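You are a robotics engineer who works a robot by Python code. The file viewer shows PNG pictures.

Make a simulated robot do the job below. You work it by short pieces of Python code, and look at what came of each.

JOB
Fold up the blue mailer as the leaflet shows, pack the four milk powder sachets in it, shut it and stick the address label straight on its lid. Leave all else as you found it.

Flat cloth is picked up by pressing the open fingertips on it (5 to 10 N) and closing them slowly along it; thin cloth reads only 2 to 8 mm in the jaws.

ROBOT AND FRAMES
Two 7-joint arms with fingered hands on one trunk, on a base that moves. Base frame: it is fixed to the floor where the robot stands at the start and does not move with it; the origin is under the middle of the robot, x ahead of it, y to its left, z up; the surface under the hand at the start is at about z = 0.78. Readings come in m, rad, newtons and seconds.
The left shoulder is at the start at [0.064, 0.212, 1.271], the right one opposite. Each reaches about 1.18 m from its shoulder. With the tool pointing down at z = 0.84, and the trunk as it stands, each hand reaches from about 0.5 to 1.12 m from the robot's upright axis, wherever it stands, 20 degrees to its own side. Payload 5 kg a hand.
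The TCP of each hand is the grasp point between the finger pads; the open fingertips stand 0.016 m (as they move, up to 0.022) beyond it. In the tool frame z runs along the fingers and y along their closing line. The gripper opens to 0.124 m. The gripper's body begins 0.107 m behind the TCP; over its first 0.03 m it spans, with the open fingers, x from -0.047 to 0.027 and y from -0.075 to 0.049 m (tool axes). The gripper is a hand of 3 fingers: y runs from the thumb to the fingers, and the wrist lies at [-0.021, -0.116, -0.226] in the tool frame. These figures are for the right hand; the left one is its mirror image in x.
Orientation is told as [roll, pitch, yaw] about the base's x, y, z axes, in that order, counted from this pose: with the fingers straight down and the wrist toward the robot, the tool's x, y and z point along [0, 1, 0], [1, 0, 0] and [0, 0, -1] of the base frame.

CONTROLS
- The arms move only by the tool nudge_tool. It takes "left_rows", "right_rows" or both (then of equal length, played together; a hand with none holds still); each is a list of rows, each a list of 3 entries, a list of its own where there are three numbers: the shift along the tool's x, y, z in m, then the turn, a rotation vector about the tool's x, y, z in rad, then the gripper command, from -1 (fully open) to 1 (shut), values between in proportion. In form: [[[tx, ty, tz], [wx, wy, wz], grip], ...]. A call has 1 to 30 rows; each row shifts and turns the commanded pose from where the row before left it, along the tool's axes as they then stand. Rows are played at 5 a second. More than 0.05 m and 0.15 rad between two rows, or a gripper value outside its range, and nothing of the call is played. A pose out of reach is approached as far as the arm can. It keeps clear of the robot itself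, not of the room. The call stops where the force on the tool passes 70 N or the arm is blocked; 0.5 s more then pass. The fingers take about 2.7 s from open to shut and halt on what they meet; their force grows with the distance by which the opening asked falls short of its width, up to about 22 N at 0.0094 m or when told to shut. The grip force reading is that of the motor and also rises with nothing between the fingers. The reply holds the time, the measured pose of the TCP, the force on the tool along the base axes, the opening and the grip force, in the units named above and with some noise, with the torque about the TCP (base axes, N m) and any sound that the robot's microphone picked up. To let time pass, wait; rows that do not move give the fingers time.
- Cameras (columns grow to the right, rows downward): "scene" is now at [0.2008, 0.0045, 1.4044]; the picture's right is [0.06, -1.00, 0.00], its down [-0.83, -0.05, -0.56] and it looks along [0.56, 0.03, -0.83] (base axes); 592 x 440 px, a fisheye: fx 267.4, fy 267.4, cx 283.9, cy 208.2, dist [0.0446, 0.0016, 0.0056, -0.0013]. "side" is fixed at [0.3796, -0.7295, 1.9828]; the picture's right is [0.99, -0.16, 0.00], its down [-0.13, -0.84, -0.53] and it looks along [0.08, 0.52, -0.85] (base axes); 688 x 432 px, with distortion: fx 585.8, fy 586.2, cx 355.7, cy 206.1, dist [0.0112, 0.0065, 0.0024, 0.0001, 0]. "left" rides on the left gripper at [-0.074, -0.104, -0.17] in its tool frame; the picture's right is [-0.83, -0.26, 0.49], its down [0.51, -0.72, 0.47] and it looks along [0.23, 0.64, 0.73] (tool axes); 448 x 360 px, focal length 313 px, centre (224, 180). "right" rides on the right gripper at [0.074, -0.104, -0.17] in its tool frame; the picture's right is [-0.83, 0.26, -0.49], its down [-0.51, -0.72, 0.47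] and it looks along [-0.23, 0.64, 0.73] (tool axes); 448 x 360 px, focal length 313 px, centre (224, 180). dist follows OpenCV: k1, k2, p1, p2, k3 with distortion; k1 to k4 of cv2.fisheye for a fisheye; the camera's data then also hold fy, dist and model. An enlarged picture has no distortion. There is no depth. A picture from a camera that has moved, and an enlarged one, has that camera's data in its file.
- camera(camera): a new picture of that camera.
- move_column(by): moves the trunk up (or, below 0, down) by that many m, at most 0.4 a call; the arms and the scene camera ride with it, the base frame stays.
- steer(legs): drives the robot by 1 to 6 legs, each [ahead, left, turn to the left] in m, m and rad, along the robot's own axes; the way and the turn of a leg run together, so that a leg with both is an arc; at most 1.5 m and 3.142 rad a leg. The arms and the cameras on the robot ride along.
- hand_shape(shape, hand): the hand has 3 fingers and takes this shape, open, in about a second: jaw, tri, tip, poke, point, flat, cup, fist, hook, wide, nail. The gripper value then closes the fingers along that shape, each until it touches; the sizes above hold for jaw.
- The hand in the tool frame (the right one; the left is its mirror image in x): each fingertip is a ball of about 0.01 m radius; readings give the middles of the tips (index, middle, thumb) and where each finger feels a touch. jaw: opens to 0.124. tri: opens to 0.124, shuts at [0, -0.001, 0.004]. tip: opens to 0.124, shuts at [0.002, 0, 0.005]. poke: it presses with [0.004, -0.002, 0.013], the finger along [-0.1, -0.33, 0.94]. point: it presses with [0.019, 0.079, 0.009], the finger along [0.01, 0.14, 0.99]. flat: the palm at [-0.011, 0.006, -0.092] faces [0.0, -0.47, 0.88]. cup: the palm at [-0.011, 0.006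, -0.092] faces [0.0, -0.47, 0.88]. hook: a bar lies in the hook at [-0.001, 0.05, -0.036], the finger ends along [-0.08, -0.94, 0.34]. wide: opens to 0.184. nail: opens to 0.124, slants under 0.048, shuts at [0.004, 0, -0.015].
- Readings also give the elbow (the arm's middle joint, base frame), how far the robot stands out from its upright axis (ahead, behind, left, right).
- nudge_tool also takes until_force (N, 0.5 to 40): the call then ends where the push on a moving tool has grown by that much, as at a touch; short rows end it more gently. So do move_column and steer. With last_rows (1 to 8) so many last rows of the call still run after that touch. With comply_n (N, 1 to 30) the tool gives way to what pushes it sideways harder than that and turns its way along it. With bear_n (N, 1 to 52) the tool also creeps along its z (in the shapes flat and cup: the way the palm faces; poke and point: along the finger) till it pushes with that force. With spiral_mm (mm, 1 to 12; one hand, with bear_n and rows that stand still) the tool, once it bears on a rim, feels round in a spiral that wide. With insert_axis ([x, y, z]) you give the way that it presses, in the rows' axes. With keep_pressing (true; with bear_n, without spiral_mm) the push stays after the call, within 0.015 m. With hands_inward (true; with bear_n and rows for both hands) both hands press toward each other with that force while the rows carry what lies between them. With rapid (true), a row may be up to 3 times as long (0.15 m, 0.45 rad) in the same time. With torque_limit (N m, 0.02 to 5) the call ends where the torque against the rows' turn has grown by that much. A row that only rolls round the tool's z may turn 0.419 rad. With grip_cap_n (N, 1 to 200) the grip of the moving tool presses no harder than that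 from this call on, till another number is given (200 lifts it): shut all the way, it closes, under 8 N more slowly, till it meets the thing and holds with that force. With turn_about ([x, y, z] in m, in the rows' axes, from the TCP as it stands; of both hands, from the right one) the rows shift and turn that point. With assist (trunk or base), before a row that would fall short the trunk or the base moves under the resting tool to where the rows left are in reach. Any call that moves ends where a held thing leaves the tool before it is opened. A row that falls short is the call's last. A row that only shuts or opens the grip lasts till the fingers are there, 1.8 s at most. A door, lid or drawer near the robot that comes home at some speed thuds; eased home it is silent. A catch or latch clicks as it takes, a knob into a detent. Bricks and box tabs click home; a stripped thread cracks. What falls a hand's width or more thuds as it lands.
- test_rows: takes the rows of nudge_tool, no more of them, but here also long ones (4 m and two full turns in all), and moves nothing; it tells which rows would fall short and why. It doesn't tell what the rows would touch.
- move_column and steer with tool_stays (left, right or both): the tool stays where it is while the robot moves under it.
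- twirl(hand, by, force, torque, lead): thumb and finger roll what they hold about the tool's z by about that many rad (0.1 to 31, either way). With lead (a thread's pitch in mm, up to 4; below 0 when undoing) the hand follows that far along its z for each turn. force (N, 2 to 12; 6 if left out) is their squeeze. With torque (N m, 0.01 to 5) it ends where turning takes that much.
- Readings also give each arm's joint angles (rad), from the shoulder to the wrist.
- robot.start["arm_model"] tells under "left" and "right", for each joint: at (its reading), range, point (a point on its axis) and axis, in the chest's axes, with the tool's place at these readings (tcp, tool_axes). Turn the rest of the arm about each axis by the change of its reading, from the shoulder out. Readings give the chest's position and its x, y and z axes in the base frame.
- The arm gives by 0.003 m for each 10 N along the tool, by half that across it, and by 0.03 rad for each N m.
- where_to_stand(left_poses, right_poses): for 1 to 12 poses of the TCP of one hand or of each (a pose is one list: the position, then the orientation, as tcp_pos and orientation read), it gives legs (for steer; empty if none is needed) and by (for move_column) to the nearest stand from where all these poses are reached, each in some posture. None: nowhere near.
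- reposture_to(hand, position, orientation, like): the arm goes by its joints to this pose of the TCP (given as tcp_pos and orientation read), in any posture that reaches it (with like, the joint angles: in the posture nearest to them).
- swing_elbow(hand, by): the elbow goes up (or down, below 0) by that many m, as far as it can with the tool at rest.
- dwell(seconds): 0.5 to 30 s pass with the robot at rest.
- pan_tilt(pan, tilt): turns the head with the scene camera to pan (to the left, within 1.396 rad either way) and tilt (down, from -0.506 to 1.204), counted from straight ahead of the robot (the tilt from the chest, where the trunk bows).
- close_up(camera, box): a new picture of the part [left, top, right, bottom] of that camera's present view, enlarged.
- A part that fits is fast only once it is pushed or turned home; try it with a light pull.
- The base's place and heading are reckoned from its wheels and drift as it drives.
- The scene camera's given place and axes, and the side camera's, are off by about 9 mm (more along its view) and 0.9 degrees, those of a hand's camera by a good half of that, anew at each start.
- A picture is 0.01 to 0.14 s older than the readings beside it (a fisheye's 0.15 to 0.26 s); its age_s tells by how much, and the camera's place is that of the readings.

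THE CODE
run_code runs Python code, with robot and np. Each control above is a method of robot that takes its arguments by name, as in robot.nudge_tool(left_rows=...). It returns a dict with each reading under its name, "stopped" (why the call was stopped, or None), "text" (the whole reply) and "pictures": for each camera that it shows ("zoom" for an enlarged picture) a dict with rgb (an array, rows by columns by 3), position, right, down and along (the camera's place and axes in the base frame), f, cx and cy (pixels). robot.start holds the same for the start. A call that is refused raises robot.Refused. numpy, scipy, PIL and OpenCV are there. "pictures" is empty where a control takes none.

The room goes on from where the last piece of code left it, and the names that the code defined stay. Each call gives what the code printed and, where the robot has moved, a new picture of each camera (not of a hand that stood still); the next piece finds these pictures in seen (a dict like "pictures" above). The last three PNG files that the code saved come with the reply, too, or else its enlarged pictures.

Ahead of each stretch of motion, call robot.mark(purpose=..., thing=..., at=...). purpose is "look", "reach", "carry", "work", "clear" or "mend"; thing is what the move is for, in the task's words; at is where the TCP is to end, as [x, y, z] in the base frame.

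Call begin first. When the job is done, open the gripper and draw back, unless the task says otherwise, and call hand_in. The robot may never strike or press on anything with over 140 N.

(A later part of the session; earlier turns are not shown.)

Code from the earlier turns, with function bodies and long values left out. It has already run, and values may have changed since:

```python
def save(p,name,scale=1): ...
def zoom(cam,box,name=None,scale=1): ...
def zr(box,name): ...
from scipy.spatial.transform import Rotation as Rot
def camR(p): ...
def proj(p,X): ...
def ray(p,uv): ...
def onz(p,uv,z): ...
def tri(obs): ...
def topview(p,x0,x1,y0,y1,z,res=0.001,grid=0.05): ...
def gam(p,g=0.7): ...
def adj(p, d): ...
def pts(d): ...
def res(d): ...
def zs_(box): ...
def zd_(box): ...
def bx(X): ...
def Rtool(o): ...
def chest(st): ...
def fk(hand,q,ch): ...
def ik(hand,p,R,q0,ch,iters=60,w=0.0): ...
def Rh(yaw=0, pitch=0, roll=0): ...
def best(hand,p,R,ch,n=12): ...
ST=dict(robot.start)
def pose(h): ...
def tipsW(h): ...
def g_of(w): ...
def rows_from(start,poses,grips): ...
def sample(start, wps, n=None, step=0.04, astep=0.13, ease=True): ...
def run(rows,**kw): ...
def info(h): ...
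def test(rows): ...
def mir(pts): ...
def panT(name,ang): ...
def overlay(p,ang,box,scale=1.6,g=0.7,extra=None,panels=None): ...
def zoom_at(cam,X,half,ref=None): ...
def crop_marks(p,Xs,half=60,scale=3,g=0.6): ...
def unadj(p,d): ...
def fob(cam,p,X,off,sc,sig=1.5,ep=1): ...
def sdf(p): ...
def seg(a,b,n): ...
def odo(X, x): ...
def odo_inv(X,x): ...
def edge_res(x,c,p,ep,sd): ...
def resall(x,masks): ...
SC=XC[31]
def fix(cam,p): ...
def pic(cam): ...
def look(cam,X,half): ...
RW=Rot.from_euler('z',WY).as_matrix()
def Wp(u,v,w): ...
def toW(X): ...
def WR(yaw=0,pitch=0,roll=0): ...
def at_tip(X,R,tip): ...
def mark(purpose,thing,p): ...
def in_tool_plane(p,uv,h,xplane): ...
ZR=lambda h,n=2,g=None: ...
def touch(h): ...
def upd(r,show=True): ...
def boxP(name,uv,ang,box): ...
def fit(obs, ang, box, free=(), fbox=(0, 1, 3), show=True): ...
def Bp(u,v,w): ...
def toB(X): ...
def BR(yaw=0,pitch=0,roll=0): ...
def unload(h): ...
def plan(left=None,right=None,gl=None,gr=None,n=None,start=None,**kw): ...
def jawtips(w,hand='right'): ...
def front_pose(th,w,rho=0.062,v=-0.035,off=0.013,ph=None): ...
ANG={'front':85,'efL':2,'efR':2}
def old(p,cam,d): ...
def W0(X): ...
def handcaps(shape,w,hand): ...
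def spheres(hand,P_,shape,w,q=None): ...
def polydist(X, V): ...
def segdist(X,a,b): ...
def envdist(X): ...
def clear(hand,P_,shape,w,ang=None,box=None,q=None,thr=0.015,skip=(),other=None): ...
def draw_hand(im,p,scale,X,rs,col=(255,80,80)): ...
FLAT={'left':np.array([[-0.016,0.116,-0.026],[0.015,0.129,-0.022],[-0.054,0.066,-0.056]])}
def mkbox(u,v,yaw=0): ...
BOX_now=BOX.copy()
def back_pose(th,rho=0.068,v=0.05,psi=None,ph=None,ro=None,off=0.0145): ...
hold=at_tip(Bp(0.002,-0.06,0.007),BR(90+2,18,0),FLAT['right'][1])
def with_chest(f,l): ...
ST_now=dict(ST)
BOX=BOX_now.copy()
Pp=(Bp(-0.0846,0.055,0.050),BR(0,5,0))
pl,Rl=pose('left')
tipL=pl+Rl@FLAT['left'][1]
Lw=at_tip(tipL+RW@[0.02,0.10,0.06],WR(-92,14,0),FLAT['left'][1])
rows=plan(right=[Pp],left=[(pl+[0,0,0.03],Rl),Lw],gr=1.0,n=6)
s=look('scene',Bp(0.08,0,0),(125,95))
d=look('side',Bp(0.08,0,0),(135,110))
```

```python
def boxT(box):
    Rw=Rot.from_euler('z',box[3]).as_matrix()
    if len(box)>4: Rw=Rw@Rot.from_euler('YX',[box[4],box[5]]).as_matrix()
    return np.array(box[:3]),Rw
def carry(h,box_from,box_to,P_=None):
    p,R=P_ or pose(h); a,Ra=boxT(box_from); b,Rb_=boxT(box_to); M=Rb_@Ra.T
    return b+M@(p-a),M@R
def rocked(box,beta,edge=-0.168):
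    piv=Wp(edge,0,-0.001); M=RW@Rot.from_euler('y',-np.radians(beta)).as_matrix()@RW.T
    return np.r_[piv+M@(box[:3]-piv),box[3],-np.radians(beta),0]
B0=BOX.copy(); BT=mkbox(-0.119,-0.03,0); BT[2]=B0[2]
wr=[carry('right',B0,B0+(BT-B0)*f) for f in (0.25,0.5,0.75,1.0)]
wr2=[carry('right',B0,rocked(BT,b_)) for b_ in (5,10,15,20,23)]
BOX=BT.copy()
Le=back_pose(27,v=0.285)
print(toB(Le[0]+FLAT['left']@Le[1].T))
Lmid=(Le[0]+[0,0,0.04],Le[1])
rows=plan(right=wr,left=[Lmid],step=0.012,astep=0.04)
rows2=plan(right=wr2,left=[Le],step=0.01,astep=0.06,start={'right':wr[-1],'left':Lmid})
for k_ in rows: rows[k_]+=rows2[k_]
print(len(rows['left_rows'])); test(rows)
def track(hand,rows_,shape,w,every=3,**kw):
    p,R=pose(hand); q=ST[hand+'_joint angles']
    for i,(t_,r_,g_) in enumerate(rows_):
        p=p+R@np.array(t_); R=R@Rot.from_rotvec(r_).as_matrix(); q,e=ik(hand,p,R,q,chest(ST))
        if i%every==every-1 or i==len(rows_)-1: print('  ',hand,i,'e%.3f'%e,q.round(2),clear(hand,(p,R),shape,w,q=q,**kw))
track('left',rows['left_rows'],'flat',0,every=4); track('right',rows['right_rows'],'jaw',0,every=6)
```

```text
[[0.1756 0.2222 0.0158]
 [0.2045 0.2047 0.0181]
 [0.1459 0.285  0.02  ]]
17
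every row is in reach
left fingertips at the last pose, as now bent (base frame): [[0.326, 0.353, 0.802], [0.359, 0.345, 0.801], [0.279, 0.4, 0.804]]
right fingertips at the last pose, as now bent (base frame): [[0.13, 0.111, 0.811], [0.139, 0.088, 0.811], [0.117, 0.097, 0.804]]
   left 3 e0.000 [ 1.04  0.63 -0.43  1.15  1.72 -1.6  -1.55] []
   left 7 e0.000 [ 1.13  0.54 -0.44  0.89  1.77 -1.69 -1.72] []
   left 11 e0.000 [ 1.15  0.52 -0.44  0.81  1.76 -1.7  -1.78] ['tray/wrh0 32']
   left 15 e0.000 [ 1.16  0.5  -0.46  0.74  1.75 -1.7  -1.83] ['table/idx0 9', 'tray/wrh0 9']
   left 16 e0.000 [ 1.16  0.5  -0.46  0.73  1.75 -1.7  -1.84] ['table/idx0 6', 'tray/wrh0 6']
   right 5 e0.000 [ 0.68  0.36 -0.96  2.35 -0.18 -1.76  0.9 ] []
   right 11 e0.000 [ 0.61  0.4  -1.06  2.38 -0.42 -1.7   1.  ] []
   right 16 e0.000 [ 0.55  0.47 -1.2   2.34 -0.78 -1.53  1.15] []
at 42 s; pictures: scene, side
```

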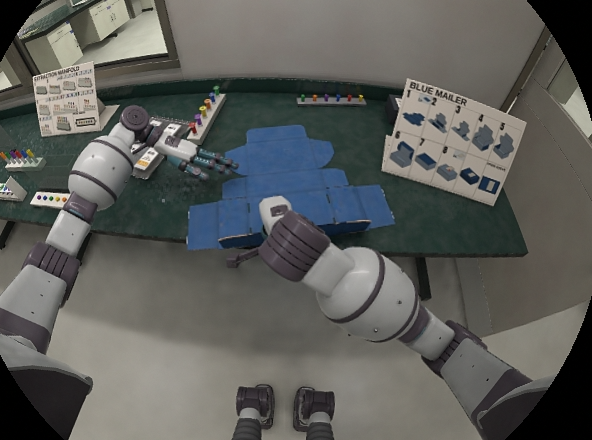

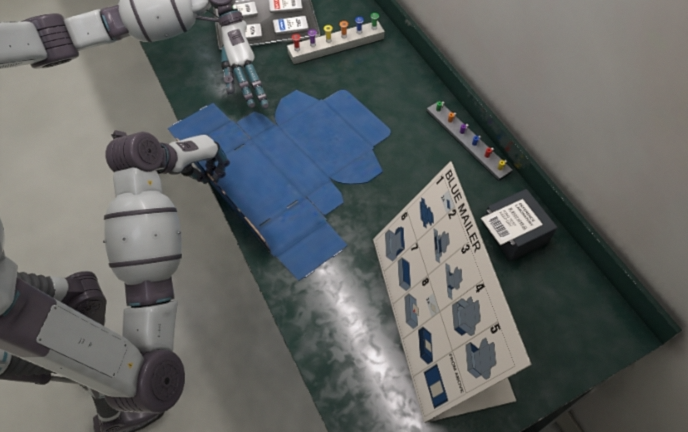

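```python
Le=at_tip(Bp(0.198,0.205,0.020),BR(-91,14,0),FLAT['left'][1]); Lmid=(Le[0]+[0,0,0.04],Le[1])
rows=plan(right=wr,left=[Lmid],step=0.012,astep=0.04)
rows2=plan(right=wr2,left=[Le],step=0.01,astep=0.06,start={'right':wr[-1],'left':Lmid})
for k_ in rows: rows[k_]+=rows2[k_]
track('left',rows['left_rows'],'flat',0,every=8)
mark('work','blue mailer: rock it so the lid lifts',wr2[-1][0])
r=run(rows); print(ST.get('right_touch'))
BK=rocked(BT,23); A_k=dict(ANG,back=-9,lid=-5)
s=look('scene',Bp(0.08,0,0),(125,95)); save(overlay(s,A_k,BK,extra=tipsW('left')),'a.png')
d=look('side',Bp(0.08,0,0),(135,110)); save(overlay(d,A_k,BK,extra=np.vstack([tipsW('left'),tipsW('right')])),'b.png')
```

```text
left 7 e0.000 [ 1.04  0.65 -0.44  1.2   1.65 -1.54 -1.48] []
   left 13 e0.000 [ 1.03  0.63 -0.45  1.15  1.64 -1.52 -1.53] ['table/mid0 11']
t=44.9 stopped: None []
  left p [0.2996 0.4521 0.7497] o [ -0.1 -14.2 -71. ] F [0.7, -0.1, 0.8] T [-0.1, 0.0, 0.03] w 0.1188 gf 0.0 elb [-0.1543, 0.4722, 0.9615] q [1.028, 0.627, -0.445, 1.143, 1.641, -1.532, -1.534]
  right p [0.1226 0.0999 0.8167] o [ -0.4 -28.2  20.5] F [-2.3, -1.6, 8.0] T [0.02, -0.05, 0.02] w 0.0012 gf 13.8 elb [-0.0263, -0.4128, 0.8365] q [0.546, 0.471, -1.204, 2.351, -0.785, -1.531, 1.14]
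[[0.008, -0.0012, 0.0054], [-0.0166, 0.0007, 0.0049], [0.0008, -0.0034, 0.0021]]
at 45 s; pictures: scene, right, left, side, a.png, b.png
```

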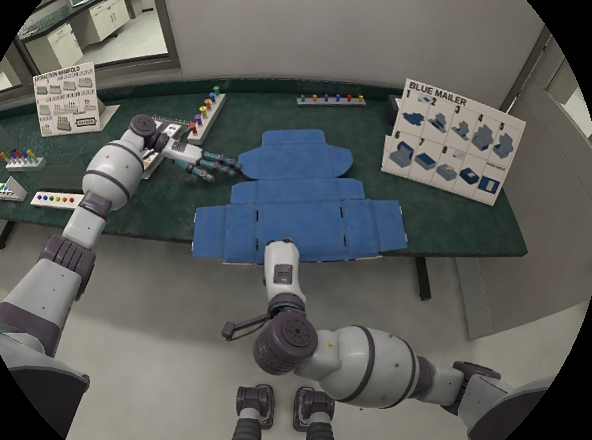

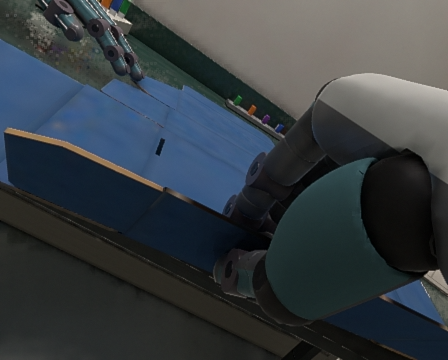

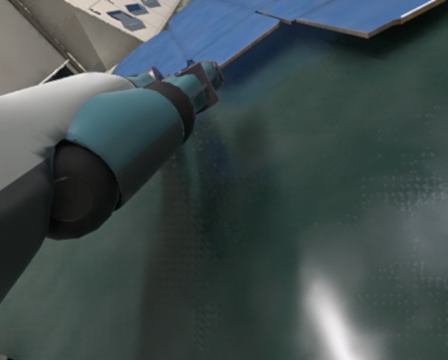

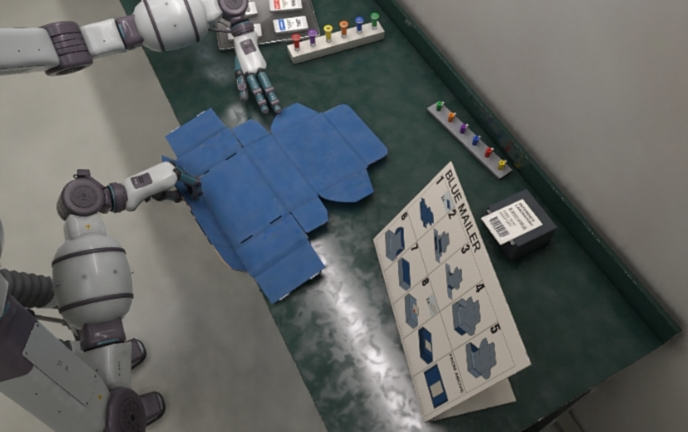

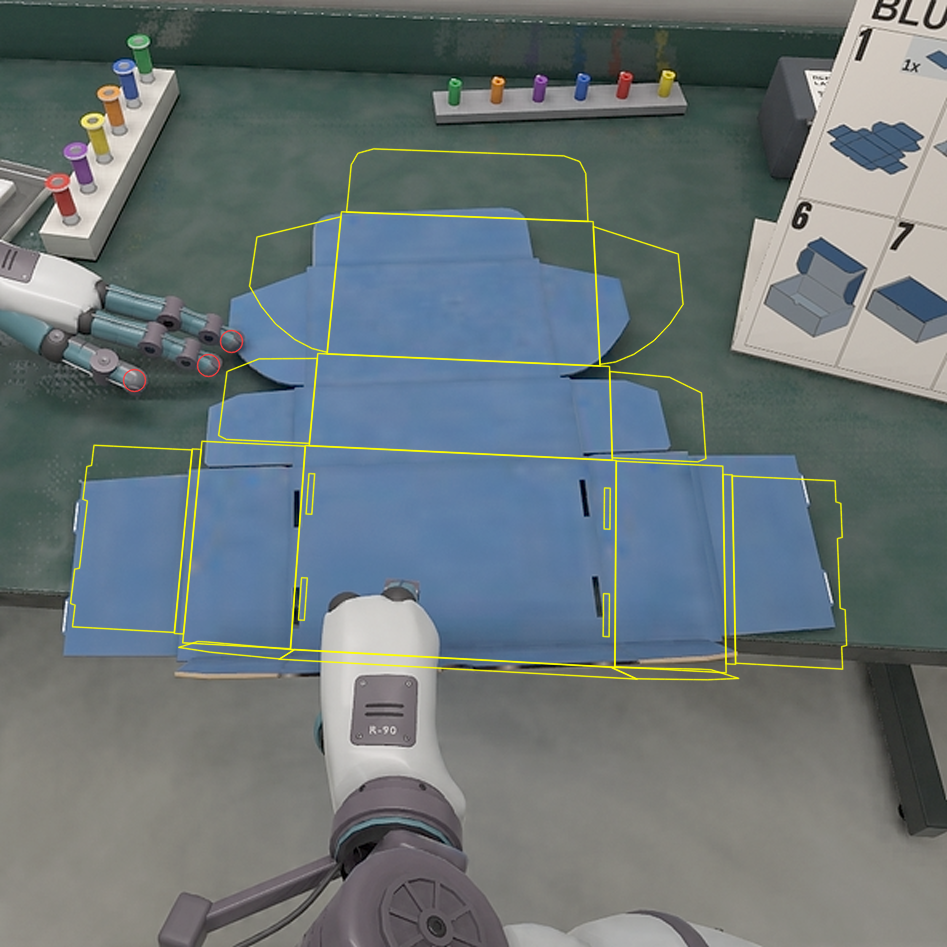

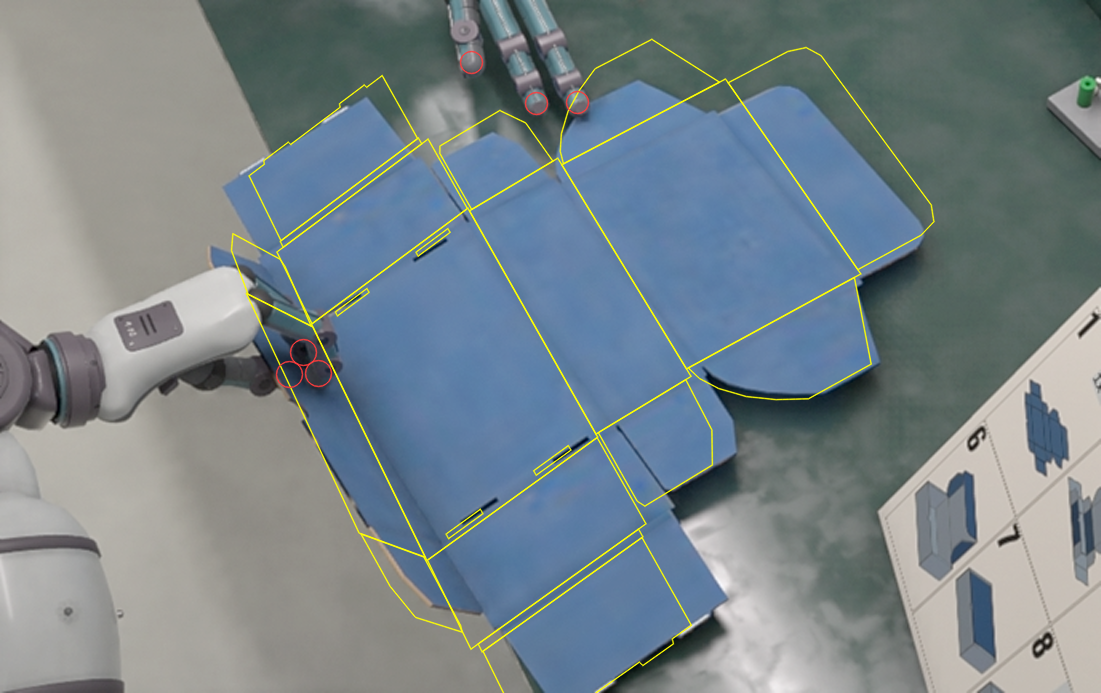

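```python
obs=[(s,1.6,'inL',(-70.2,285.4),(65,655)),(s,1.6,'inL',(70.2,285.4),(80,481)),(s,1.6,'inR',(70.2,-285.4),(795,456)),(s,1.6,'inR',(-70.2,-285.4),(834,627)),
(s,1.6,'base',(56,115.6),(295,491)),(s,1.6,'base',(56,-115.6),(586,480)),(s,1.6,'base',(-56,-115.6),(601,616)),
(s,1.6,'duL',(274,180.2),(231,299)),(s,1.6,'duR',(274,-180.2),(617,278)),(s,1.6,'duR',(222,-180.2),(629,316)),(s,1.6,'ebR',(138.7,-188.5),(657,390)),(s,1.6,'ebL',(138.7,188.5),(209,408)),(s,1.6,'lid',(305.5,109.5),(308,266)),(s,1.6,'lid',(305.5,-109.5),(539,258)),(s,1.6,'tuck',(380,-86),(508,208)),
(s,1.6,'efL',(-138.7,188.5),(176,673)),(s,1.6,'efR',(-138.7,-188.5),(737,653)),
(d,1.6,'inL',(-70.2,285.4),(223,187)),(d,1.6,'inL',(70.2,285.4),(366,97)),(d,1.6,'inR',(70.2,-285.4),(726,600)),(d,1.6,'duL',(274,180.2),(640,80)),(d,1.6,'duR',(274,-180.2),(878,361)),(d,1.6,'ebR',(138.7,-188.5),(735,452)),(d,1.6,'ebL',(138.7,188.5),(493,133)),(d,1.6,'lid',(305.5,109.5),(716,110)),(d,1.6,'lid',(305.5,-109.5),(862,283)),
(d,1.6,'base',(56,-111.2),(586,437)),(d,1.6,'base',(-56,-111.2),(450,529)),(d,1.6,'base',(24.4,111.2),(416,262)),(d,1.6,'efL',(-138.7,188.5),(211,246)),(d,1.6,'efR',(-138.7,-188.5),(433,606)),(d,1.6,'tuck',(380,86),(797,94))]
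A_k,BK=fit(obs,A_k,BK,free=('front','back','lid','tuck','outL','outR','duL','duR'),fbox=range(6))
for n,uv in [('base',(78,117)),('back',(158,117)),('ebL',(83,188)),('ebL',(138,188)),('duL',(171,137)),('duL',(222,180)),('duL',(274,180)),('tuck',(380,80)),('inL',(70,285))]: print(n,uv,toW(boxP(n,np.array(uv)*SC,A_k,BK)[0]))
print(toW(tipsW('left')))
save(overlay(d,A_k,BK),'b.png')
```

```text
res [[-1, 1], [3, 1], [0, 1], [1, 3], [0, 0], [-1, 1], [2, 3], [2, 1], [4, 1], [2, 3], [2, 2], [1, 0], [0, 3], [1, 2], [-1, 3], [-1, 1], [0, 1], [0, 0], [0, -1], [2, -3], [0, -2], [3, -2], [1, -1], [0, -1], [-2, -1], [0, -2], [1, -2], [10, -8], [-1, 1], [1, -1], [0, -3], [7, -3]]
box W [-0.1175 -0.0214  0.0087] yaw 5.3 [-11.2  -1.4] {'front': 69.2, 'efL': 2.0, 'efR': 2.0, 'back': -8.7, 'lid': -3.8, 'tuck': -0.6, 'outL': 0.9, 'outR': -0.1, 'duL': -5.7, 'duR': 1.4}
base (78, 117) [-0.0509  0.1032  0.0213]
back (158, 117) [0.0294 0.1104 0.0249]
ebL (83, 188) [-0.0522  0.175   0.0198]
ebL (138, 188) [0.0031 0.1799 0.0223]
duL (171, 137) [0.0406 0.1314 0.0214]
duL (222, 180) [0.088  0.1787 0.0149]
duL (274, 180) [0.1403 0.1833 0.0138]
tuck (380, 80) [0.2557 0.0926 0.0201]
inL (70, 285) [-0.0741  0.2713  0.0183]
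[[0.0477 0.1884 0.0264]
 [0.0783 0.1736 0.0254]
 [0.0146 0.2432 0.0412]]
at 45 s; pictures: b.png
```

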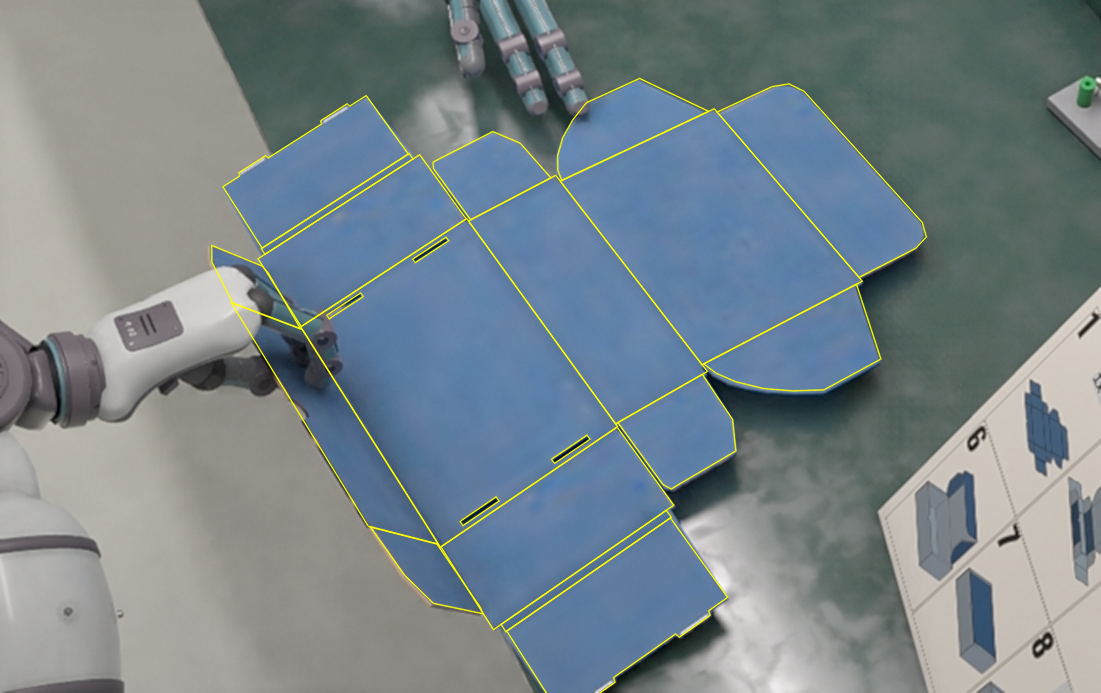

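```python
p,R=pose('left')
L2=(p+RW@[0.0,0.036,-0.004],R)
print(clear('left',L2,'flat',0,q=ST['left_joint angles']))
mark('mend','blue mailer lid',L2[0])
r=run(plan(left=[(p+RW@[0,0.02,0.002],R),L2],n=3,ease=False)); info('right'); print(toW(tipsW('left')))
s=look('scene',Bp(0.08,0,0),(125,95)); save(overlay(s,A_k,BK,extra=tipsW('left')),'a.png')
d=look('side',Bp(0.08,0,0),(135,110)); save(overlay(d,A_k,BK,extra=np.vstack([tipsW('left'),tipsW('right')])),'b.png')
```

```text
['table/mid0 8']
t=46.0 stopped: None []
  left p [0.2865 0.4856 0.7437] o [ -0.1 -14.  -71. ] F [0.0, 0.6, 0.5] T [0.0, 0.01, 0.03] w 0.1188 gf 0.0 elb [-0.1542, 0.4817, 0.9753] q [1.042, 0.644, -0.431, 1.077, 1.649, -1.566, -1.597]
  right p [0.1245 0.099  0.8135] o [ -0.7 -28.1  20.4] F [-0.9, 0.4, 3.7] T [-0.02, -0.07, 0.05] w 0.0004 gf 13.7 elb [-0.0263, -0.4128, 0.8365] q [0.546, 0.471, -1.204, 2.346, -0.785, -1.527, 1.141]
[[0.0468 0.2242 0.0202]
 [0.0779 0.2087 0.0163]
 [0.0138 0.2791 0.0351]]
at 46 s; pictures: scene, left, side, a.png, b.png
```

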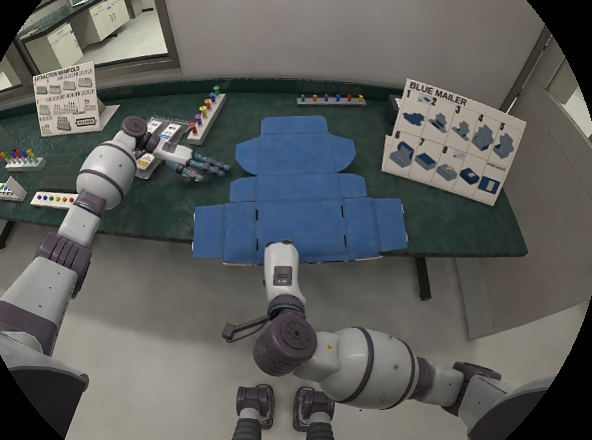

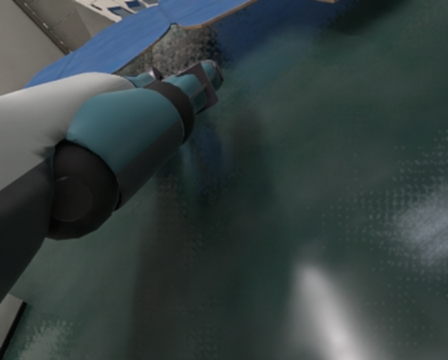

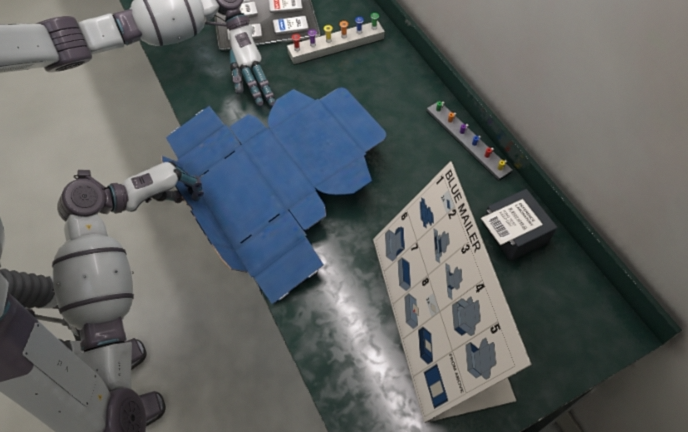

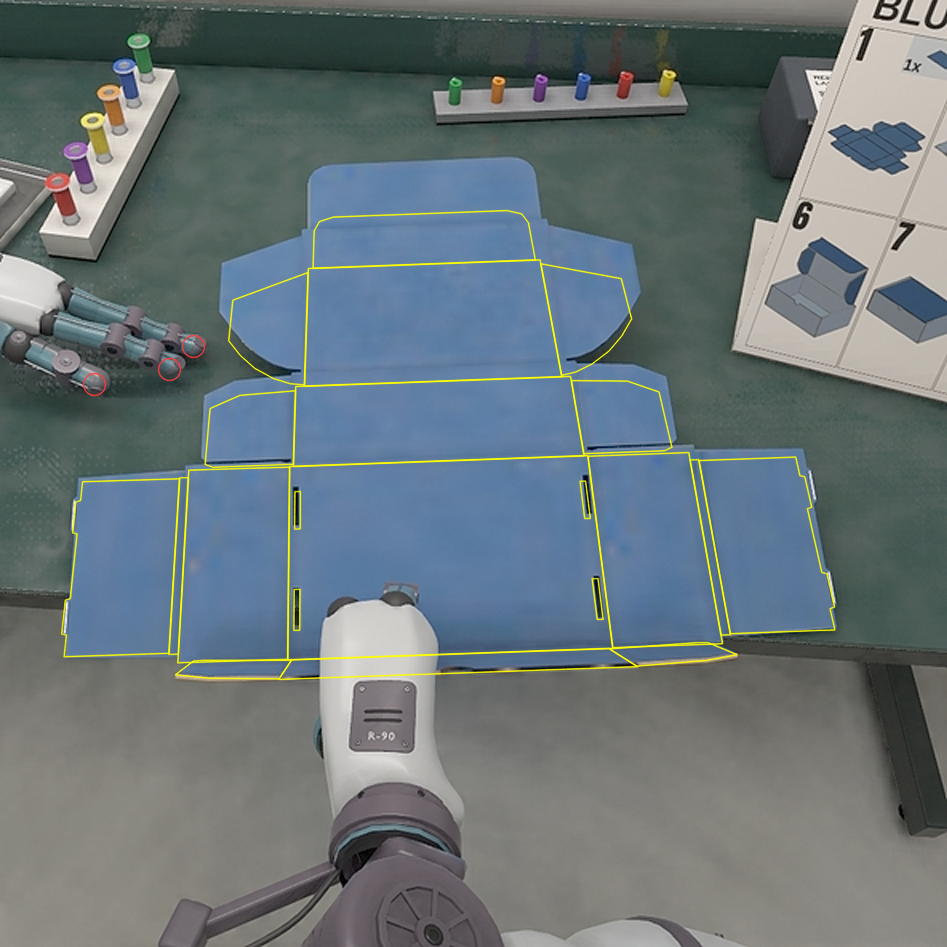

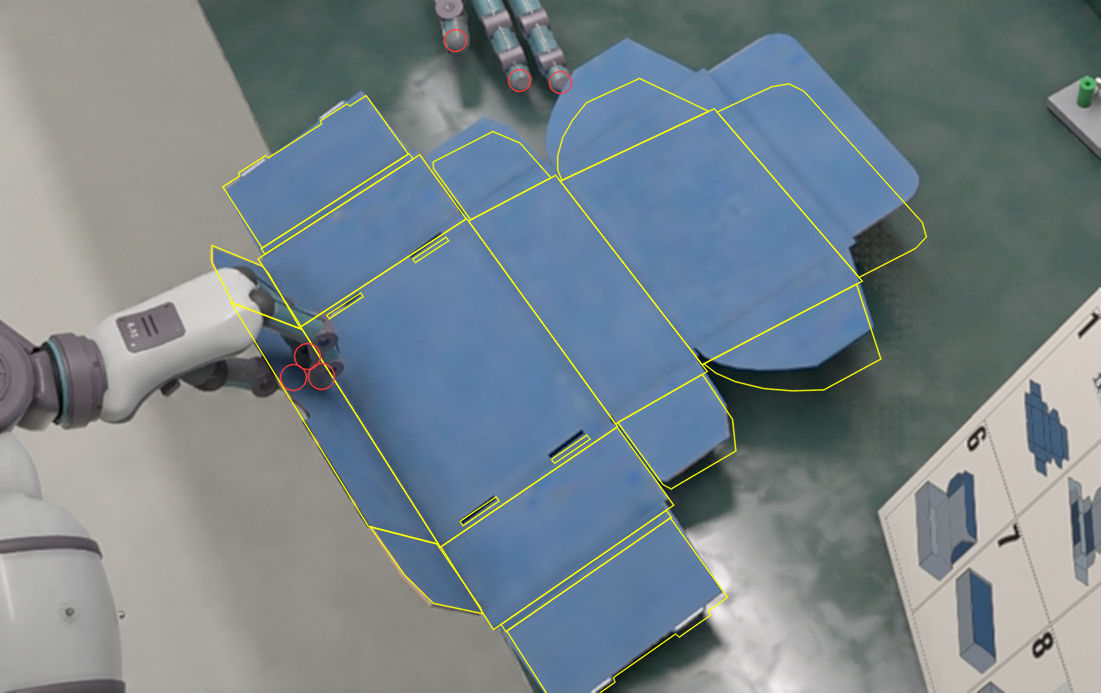

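```python
obs=[(s,1.6,'inL',(-70.2,285.4),(64,656)),(s,1.6,'inL',(70.2,285.4),(78,478)),(s,1.6,'inR',(70.2,-285.4),(803,449)),(s,1.6,'inR',(-70.2,-285.4),(835,629)),
(s,1.6,'duL',(274,180.2),(221,263)),(s,1.6,'duR',(274,-180.2),(632,243)),(s,1.6,'duR',(222,-180.2),(641,291)),(s,1.6,'ebR',(138.7,-188.5),(666,375)),(s,1.6,'ebL',(138.7,188.5),(204,395)),(s,1.6,'lid',(305.5,109.5),(302,230)),(s,1.6,'lid',(305.5,-109.5),(547,220)),
(s,1.6,'efL',(-138.7,188.5),(175,674)),(s,1.6,'efR',(-138.7,-188.5),(737,653)),
(d,1.6,'inL',(-70.2,285.4),(223,187)),(d,1.6,'inL',(70.2,285.4),(363,92)),(d,1.6,'inR',(70.2,-285.4),(722,592)),(d,1.6,'duL',(274,180.2),(628,39)),(d,1.6,'duR',(274,-180.2),(872,327)),(d,1.6,'ebR',(138.7,-188.5),(728,438)),(d,1.6,'ebL',(138.7,188.5),(486,118)),(d,1.6,'lid',(305.5,109.5),(703,70)),(d,1.6,'lid',(305.5,-109.5),(854,244)),
(d,1.6,'base',(56,-111.2),(581,431)),(d,1.6,'efL',(-138.7,188.5),(211,246)),(d,1.6,'efR',(-138.7,-188.5),(433,606))]
A_k,BK=fit(obs,A_k,BK,free=('front','back','lid','duL','duR'),fbox=range(6))
for n,uv in [('base',(78,117)),('back',(158,117)),('ebL',(83,188)),('ebL',(138,188)),('duL',(171,137)),('duL',(222,180)),('duL',(274,180)),('tuck',(380,80)),('inL',(70,285))]: print(n,uv,toW(boxP(n,np.array(uv)*SC,A_k,BK)[0]))
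```

```text
res [[0, 2], [1, 1], [-1, 3], [1, 1], [1, 0], [1, 0], [1, 1], [1, 3], [1, 1], [1, 1], [1, 1], [0, 1], [0, 1], [0, 1], [-1, -2], [1, -1], [0, -1], [2, -1], [1, -2], [-2, -2], [1, -1], [2, -1], [1, -2], [1, 0], [-1, -4]]
box W [-0.1191 -0.0212  0.0139] yaw 5.4 [-15.1  -1.8] {'front': 73.5, 'efL': 2.0, 'efR': 2.0, 'back': -1.2, 'lid': -5.4, 'tuck': -0.6, 'outL': 0.9, 'outR': -0.1, 'duL': -1.2, 'duR': 2.0}
base (78, 117) [-0.0535  0.1035  0.031 ]
back (158, 117) [0.0245 0.1108 0.0505]
ebL (83, 188) [-0.0548  0.1753  0.0301]
ebL (138, 188) [-0.0012  0.1803  0.0435]
duL (171, 137) [0.0357 0.132  0.0513]
duL (222, 180) [0.0828 0.1798 0.0568]
duL (274, 180) [0.1345 0.1844 0.0646]
tuck (380, 80) [0.2484 0.0935 0.0842]
inL (70, 285) [-0.0764  0.2715  0.0263]
at 46 s; pictures: none, as the robot has not moved
```

```python
BN=mkbox(-0.10,-0.022,2.0); BN[2]=0.783; BOX=BN.copy()
pl,Rl=pose('left')
La=at_tip(Wp(0.080,0.13,0.019),WR(-91,23,0),FLAT['left'][1])
Lb=at_tip(Wp(0.085,0.04,0.019),WR(-92,25,0),FLAT['left'][1])
Lc=back_pose(28,v=0.065,psi=3,ph=26)
print(toW(Lc[0]+FLAT['left']@Lc[1].T))
rowsL=plan(left=[La,Lb,Lc],step=0.022,astep=0.06); n_=len(rowsL['left_rows']); print(n_)
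track('left',rowsL['left_rows'],'flat',0,every=2,thr=0.012)
pr,Rr_=pose('right')
Hold=lambda uf,w,ph,wz=0.010,v=0.045:at_tip(Bp(uf,v,wz),BR(0,ph,0),jawtips(w)[:2].mean(0))
for uf,w,ph in ((-0.02,0.1,20),(-0.02,0.08,15),(-0.015,0.1,20),(-0.025,0.09,18)):
    H_=Hold(uf,w,ph); print(uf,w,ph,clear('right',H_,'jaw',w,dict(ANG,back=135),BOX,thr=0.02,skip=('base','table')),toB(H_[0]+jawtips(w)@H_[1].T)[2])
```

```text
[[ 0.0802 -0.0107  0.0161]
 [ 0.1109 -0.0247  0.0182]
 [ 0.0432  0.048   0.0211]]
13
   left 1 e0.000 [ 1.02  0.61 -0.42  1.08  1.67 -1.55 -1.59] ['table/mid0 7']
   left 3 e0.000 [ 1.01  0.56 -0.41  1.08  1.7  -1.52 -1.59] ['table/idx0 8']
   left 5 e0.000 [ 1.    0.52 -0.42  1.09  1.7  -1.49 -1.57] ['table/idx0 8', 'tray/wrh0 35']
   left 7 e0.000 [ 1.    0.47 -0.43  1.11  1.69 -1.47 -1.55] ['table/idx0 8']
   left 9 e0.000 [ 1.01  0.43 -0.45  1.1   1.67 -1.43 -1.53] ['table/idx0 7']
   left 11 e0.000 [ 1.04  0.37 -0.47  1.06  1.65 -1.4  -1.52] ['table/idx0 7']
   left 12 e0.000 [ 1.05  0.36 -0.48  1.05  1.64 -1.39 -1.52] ['table/idx0 7']
-0.02 0.1 20 ['front/palm0 6', 'lid/mid2 9'] [-0.1339  0.0486 -0.0296]
-0.02 0.08 15 ['front/palm0 17', 'back/mid2 16', 'lid/palm0 1'] [-0.1176  0.0486 -0.0143]
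-0.015 0.1 20 ['front/palm0 6', 'lid/mid2 6'] [-0.1289  0.0486 -0.0296]
-0.025 0.09 18 ['front/palm0 10', 'lid/mid2 10'] [-0.1307  0.0486 -0.0225]
at 46 s; pictures: none, as the robot has not moved
```

```python
def pinch_for(box,yaw_off=0):
    b,Rb_=boxT(box); return b+Rb_@np.array([-0.0836,0.054,0.0475]),Rb_@Rh(yaw_off,5,0)
Rend=pinch_for(rocked(BN,12),-3)
r1=(pr+Rr_@[0,0,0.004],Rr_)
ra=plan(right=[r1],n=3,ease=False)['right_rows']; rb=ZR('right',4)
rc=plan(right=[Rend],n=n_-7,start={'right':r1})['right_rows']
rows={'left_rows':rowsL['left_rows'],'right_rows':ra+rb+rc}; print(len(rows['right_rows']))
mark('reach','blue mailer back wall',Lc[0])
r=run(rows); print(toW(tipsW('left')),ST.get('left_touch'))
BK=rocked(BN,12); A_k=dict(ANG,back=6,lid=0)
s=look('scene',Bp(0.08,0,0),(125,95)); save(overlay(s,A_k,BK,extra=tipsW('left')),'a.png')
d=look('side',Bp(0.08,0,0),(135,110)); save(overlay(d,A_k,BK,extra=np.vstack([tipsW('left'),tipsW('right')])),'b.png')
```

```text
13
t=49.5 stopped: None []
  left p [0.4031 0.2626 0.7227] o [ -0.1 -25.8 -70.7] F [-0.2, -0.5, -0.8] T [0.01, 0.0, 0.01] w 0.1188 gf 0.1 elb [-0.0725, 0.3782, 0.9241] q [1.049, 0.361, -0.487, 1.054, 1.649, -1.381, -1.518]
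  right p [0.1456 0.1126 0.8244] o [  0.9 -16.8  18.7] F [-0.7, -0.1, 0.8] T [0.0, -0.02, 0.04] w 0.0 gf 13.8 elb [-0.0033, -0.3764, 0.8281] q [0.607, 0.396, -1.072, 2.353, -0.489, -1.644, 1.038]
[[ 0.0803 -0.0114  0.0199]
 [ 0.1117 -0.027   0.021 ]
 [ 0.047   0.0451  0.0233]] None
at 50 s; pictures: scene, right, left, side, a.png, b.png
```

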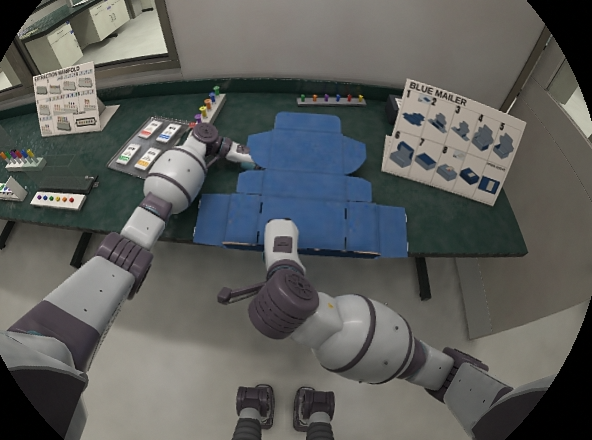

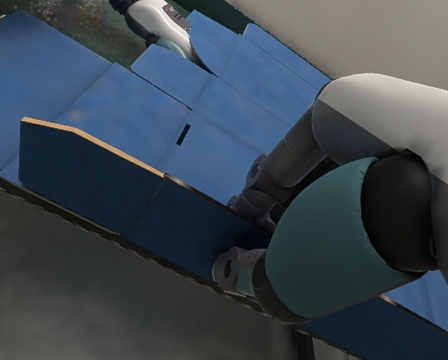

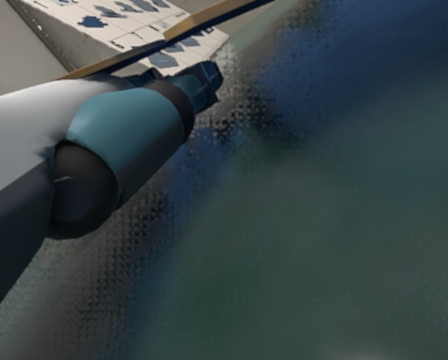

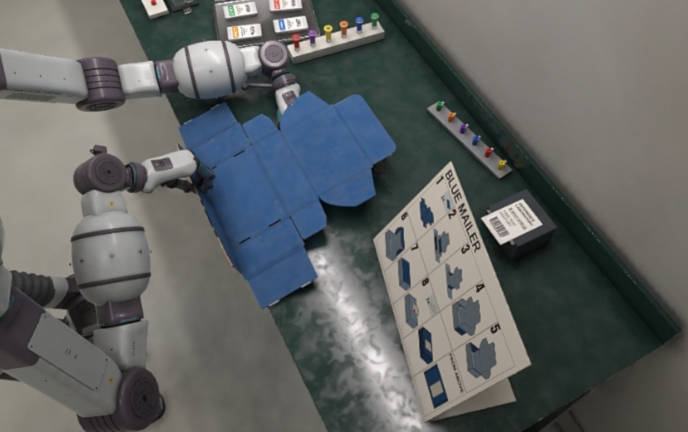

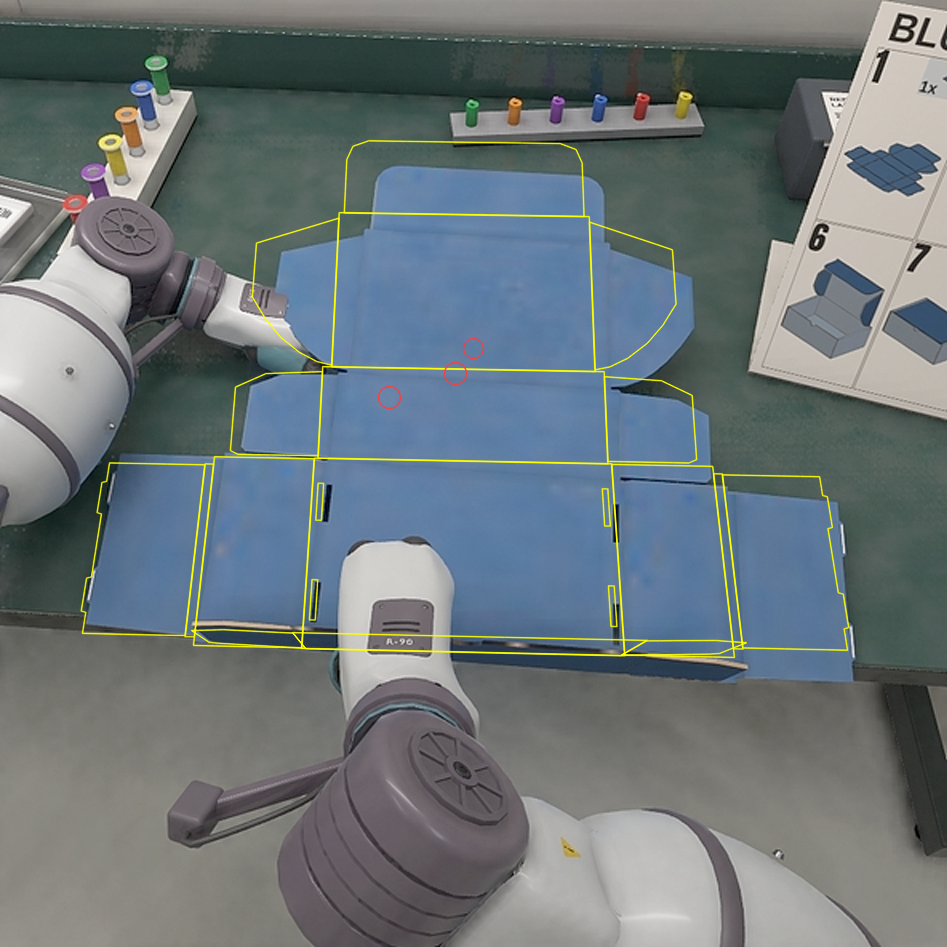

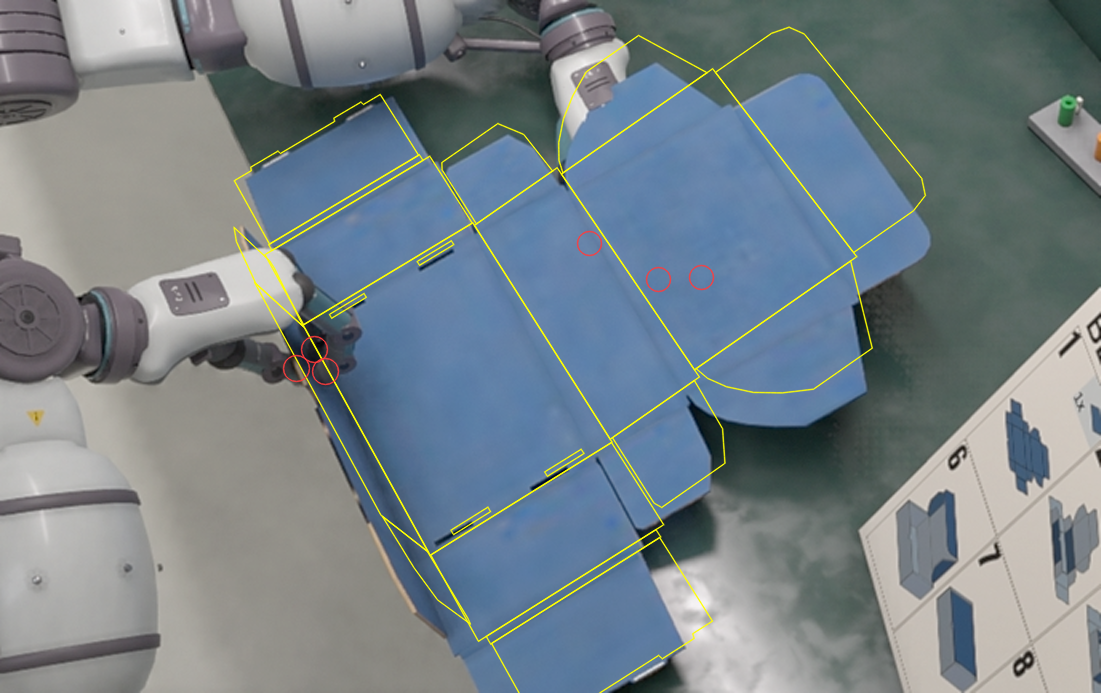

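```python
obs=[(s,1.6,'inL',(-70.2,285.4),(86,624)),(s,1.6,'inL',(70.2,285.4),(119,455)),(s,1.6,'inR',(70.2,-285.4),(837,503)),(s,1.6,'inR',(-70.2,-285.4),(854,682)),
(s,1.6,'duL',(274,180.2),(281,253)),(s,1.6,'duR',(274,-180.2),(692,278)),(s,1.6,'duR',(222,-180.2),(694,327)),(s,1.6,'ebR',(138.7,-188.5),(708,413)),(s,1.6,'ebL',(138.7,188.5),(248,388)),(s,1.6,'lid',(305.5,109.5),(364,229)),(s,1.6,'lid',(305.5,-109.5),(610,245)),
(s,1.6,'efL',(-138.7,188.5),(195,623)),(s,1.6,'efR',(-138.7,-188.5),(746,667)),(s,1.6,'base',(56,115.6),(326,485)),
(d,1.6,'inL',(70.2,285.4),(393,97)),(d,1.6,'duL',(274,180.2),(657,63)),(d,1.6,'duR',(274,-180.2),(866,392)),(d,1.6,'ebR',(138.7,-188.5),(710,492)),(d,1.6,'ebL',(138.7,188.5),(509,135)),(d,1.6,'lid',(305.5,109.5),(729,104)),(d,1.6,'lid',(305.5,-109.5),(856,304)),
(d,1.6,'base',(56,-111.2),(565,466)),(d,1.6,'efL',(-138.7,188.5),(241,227)),(d,1.6,'efR',(-138.7,-188.5),(418,612))]
A_k,BK=fit(obs,A_k,BK,free=('front','back','lid','duL','duR'),fbox=range(6))
print(clear('left',pose('left'),'flat',0,q=ST['left_joint angles'],thr=0.06))
for n,uv in [('base',(-78,117)),('base',(-78,-117)),('base',(78,117)),('base',(78,-117))]: print(n,uv,toW(boxP(n,np.array(uv)*SC,A_k,BK)[0]))
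print(toW(tipsW('right')))
```

```text
res [[1, 1], [2, 0], [0, 1], [-1, 2], [1, 1], [0, 0], [1, 2], [1, 4], [3, -1], [1, 2], [0, 0], [-2, 1], [1, -1], [1, 0], [-2, -1], [0, -1], [2, -2], [0, -2], [-1, 0], [1, 0], [3, -4], [1, -1], [1, -1], [-1, 0]]
box W [-0.1109 -0.0264  0.0147] yaw -1.3 [-14.1   0.2] {'front': 90.4, 'efL': 2.0, 'efR': 2.0, 'back': -1.1, 'lid': -1.8, 'duL': 1.8, 'duR': 1.1}
['table/idx0 6', 'rack/wrh0 41']
base (-78, 117) [-0.1845  0.0934 -0.004 ]
base (-78, -117) [-0.1898 -0.1426 -0.0049]
base (78, 117) [-0.0319  0.0899  0.0343]
base (78, -117) [-0.0372 -0.1462  0.0334]
[[-0.1864  0.038   0.0411]
 [-0.1865  0.0139  0.0419]
 [-0.2042  0.0303  0.0373]]
at 50 s; pictures: none, as the robot has not moved
```

```python
BOX=mkbox(-0.109,-0.0264,-1.3); BOX[2]=0.783
pr,Rr_=pose('right')
P1=(pr+Rr_@[0,0.026,0.004],Rr_)
H_=Hold(-0.018,0.06,24,wz=0.011,v=0.047)
print(clear('right',H_,'jaw',0.06,dict(ANG,back=135),BOX,thr=0.02))
ra=plan(right=[P1],gr=[g_of(0.012),g_of(0.06),g_of(0.06)],n=6,ease=False)['right_rows']
rb=plan(right=[H_],gr=g_of(0.06),n=6,start={'right':P1})['right_rows']
rows={'right_rows':ra+rb}
mark('work','hold the blue mailer down',H_[0])
r=run(rows,grip_cap_n=200); print(toB(tipsW('right')),ST.get('right_touch'))
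r=run({'right_rows':ZR('right',4)},bear_n=16,keep_pressing=True); print(toB(tipsW('right')),ST.get('right_touch')); info('left')
A_k=dict(ANG,back=25,lid=0)
s=look('scene',Bp(0.08,0,0),(125,95)); save(overlay(s,A_k,BOX,extra=tipsW('left')),'a.png')
d=look('side',Bp(0.08,0,0),(135,110)); save(overlay(d,A_k,BOX,extra=np.vstack([tipsW('left'),tipsW('right')])),'b.png')
```

```text
['table/mid0 1', 'base/mid0 -2', 'front/palm0 11', 'back/mid2 19', 'lid/mid2 4']
t=52.4 stopped: None []
  right p [0.1746 0.1197 0.7865] o [ -0.1 -25.   19. ] F [-3.4, 0.5, 13.8] T [0.06, -0.57, -0.01] w 0.0612 gf 0.0 elb [-0.0067, -0.3943, 0.8375] q [0.595, 0.442, -1.117, 2.238, -0.646, -1.473, 1.15]
[[-0.0189  0.0602  0.0179]
 [-0.0178  0.0353  0.0193]
 [-0.0942  0.051  -0.0143]] [[0.0141, 0.0412, 0.0162], [-0.0137, 0.038, 0.0149], None]
t=53.7 stopped: None []
  right p [0.1752 0.1199 0.7851] o [ -0.1 -25.4  19.1] F [-3.2, 0.1, 15.0] T [0.03, -0.65, 0.01] w 0.0601 gf 0.0 elb [-0.0058, -0.396, 0.8362] q [0.593, 0.443, -1.119, 2.236, -0.656, -1.468, 1.152]
[[-0.0183  0.0602  0.0168]
 [-0.0195  0.0341  0.0172]
 [-0.0934  0.0509 -0.0159]] [None, [-0.0126, 0.0379, 0.0165], None]
  left p [0.4016 0.264  0.7218] o [  0.1 -26.  -70.7] F [0.9, 0.7, -3.8] T [-0.02, -0.08, 0.02] w 0.0002 gf 0.1 elb [-0.0769, 0.3797, 0.9226] q [1.047, 0.361, -0.485, 1.052, 1.651, -1.381, -1.52]
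at 54 s; pictures: scene, right, left, side, a.png, b.png
```

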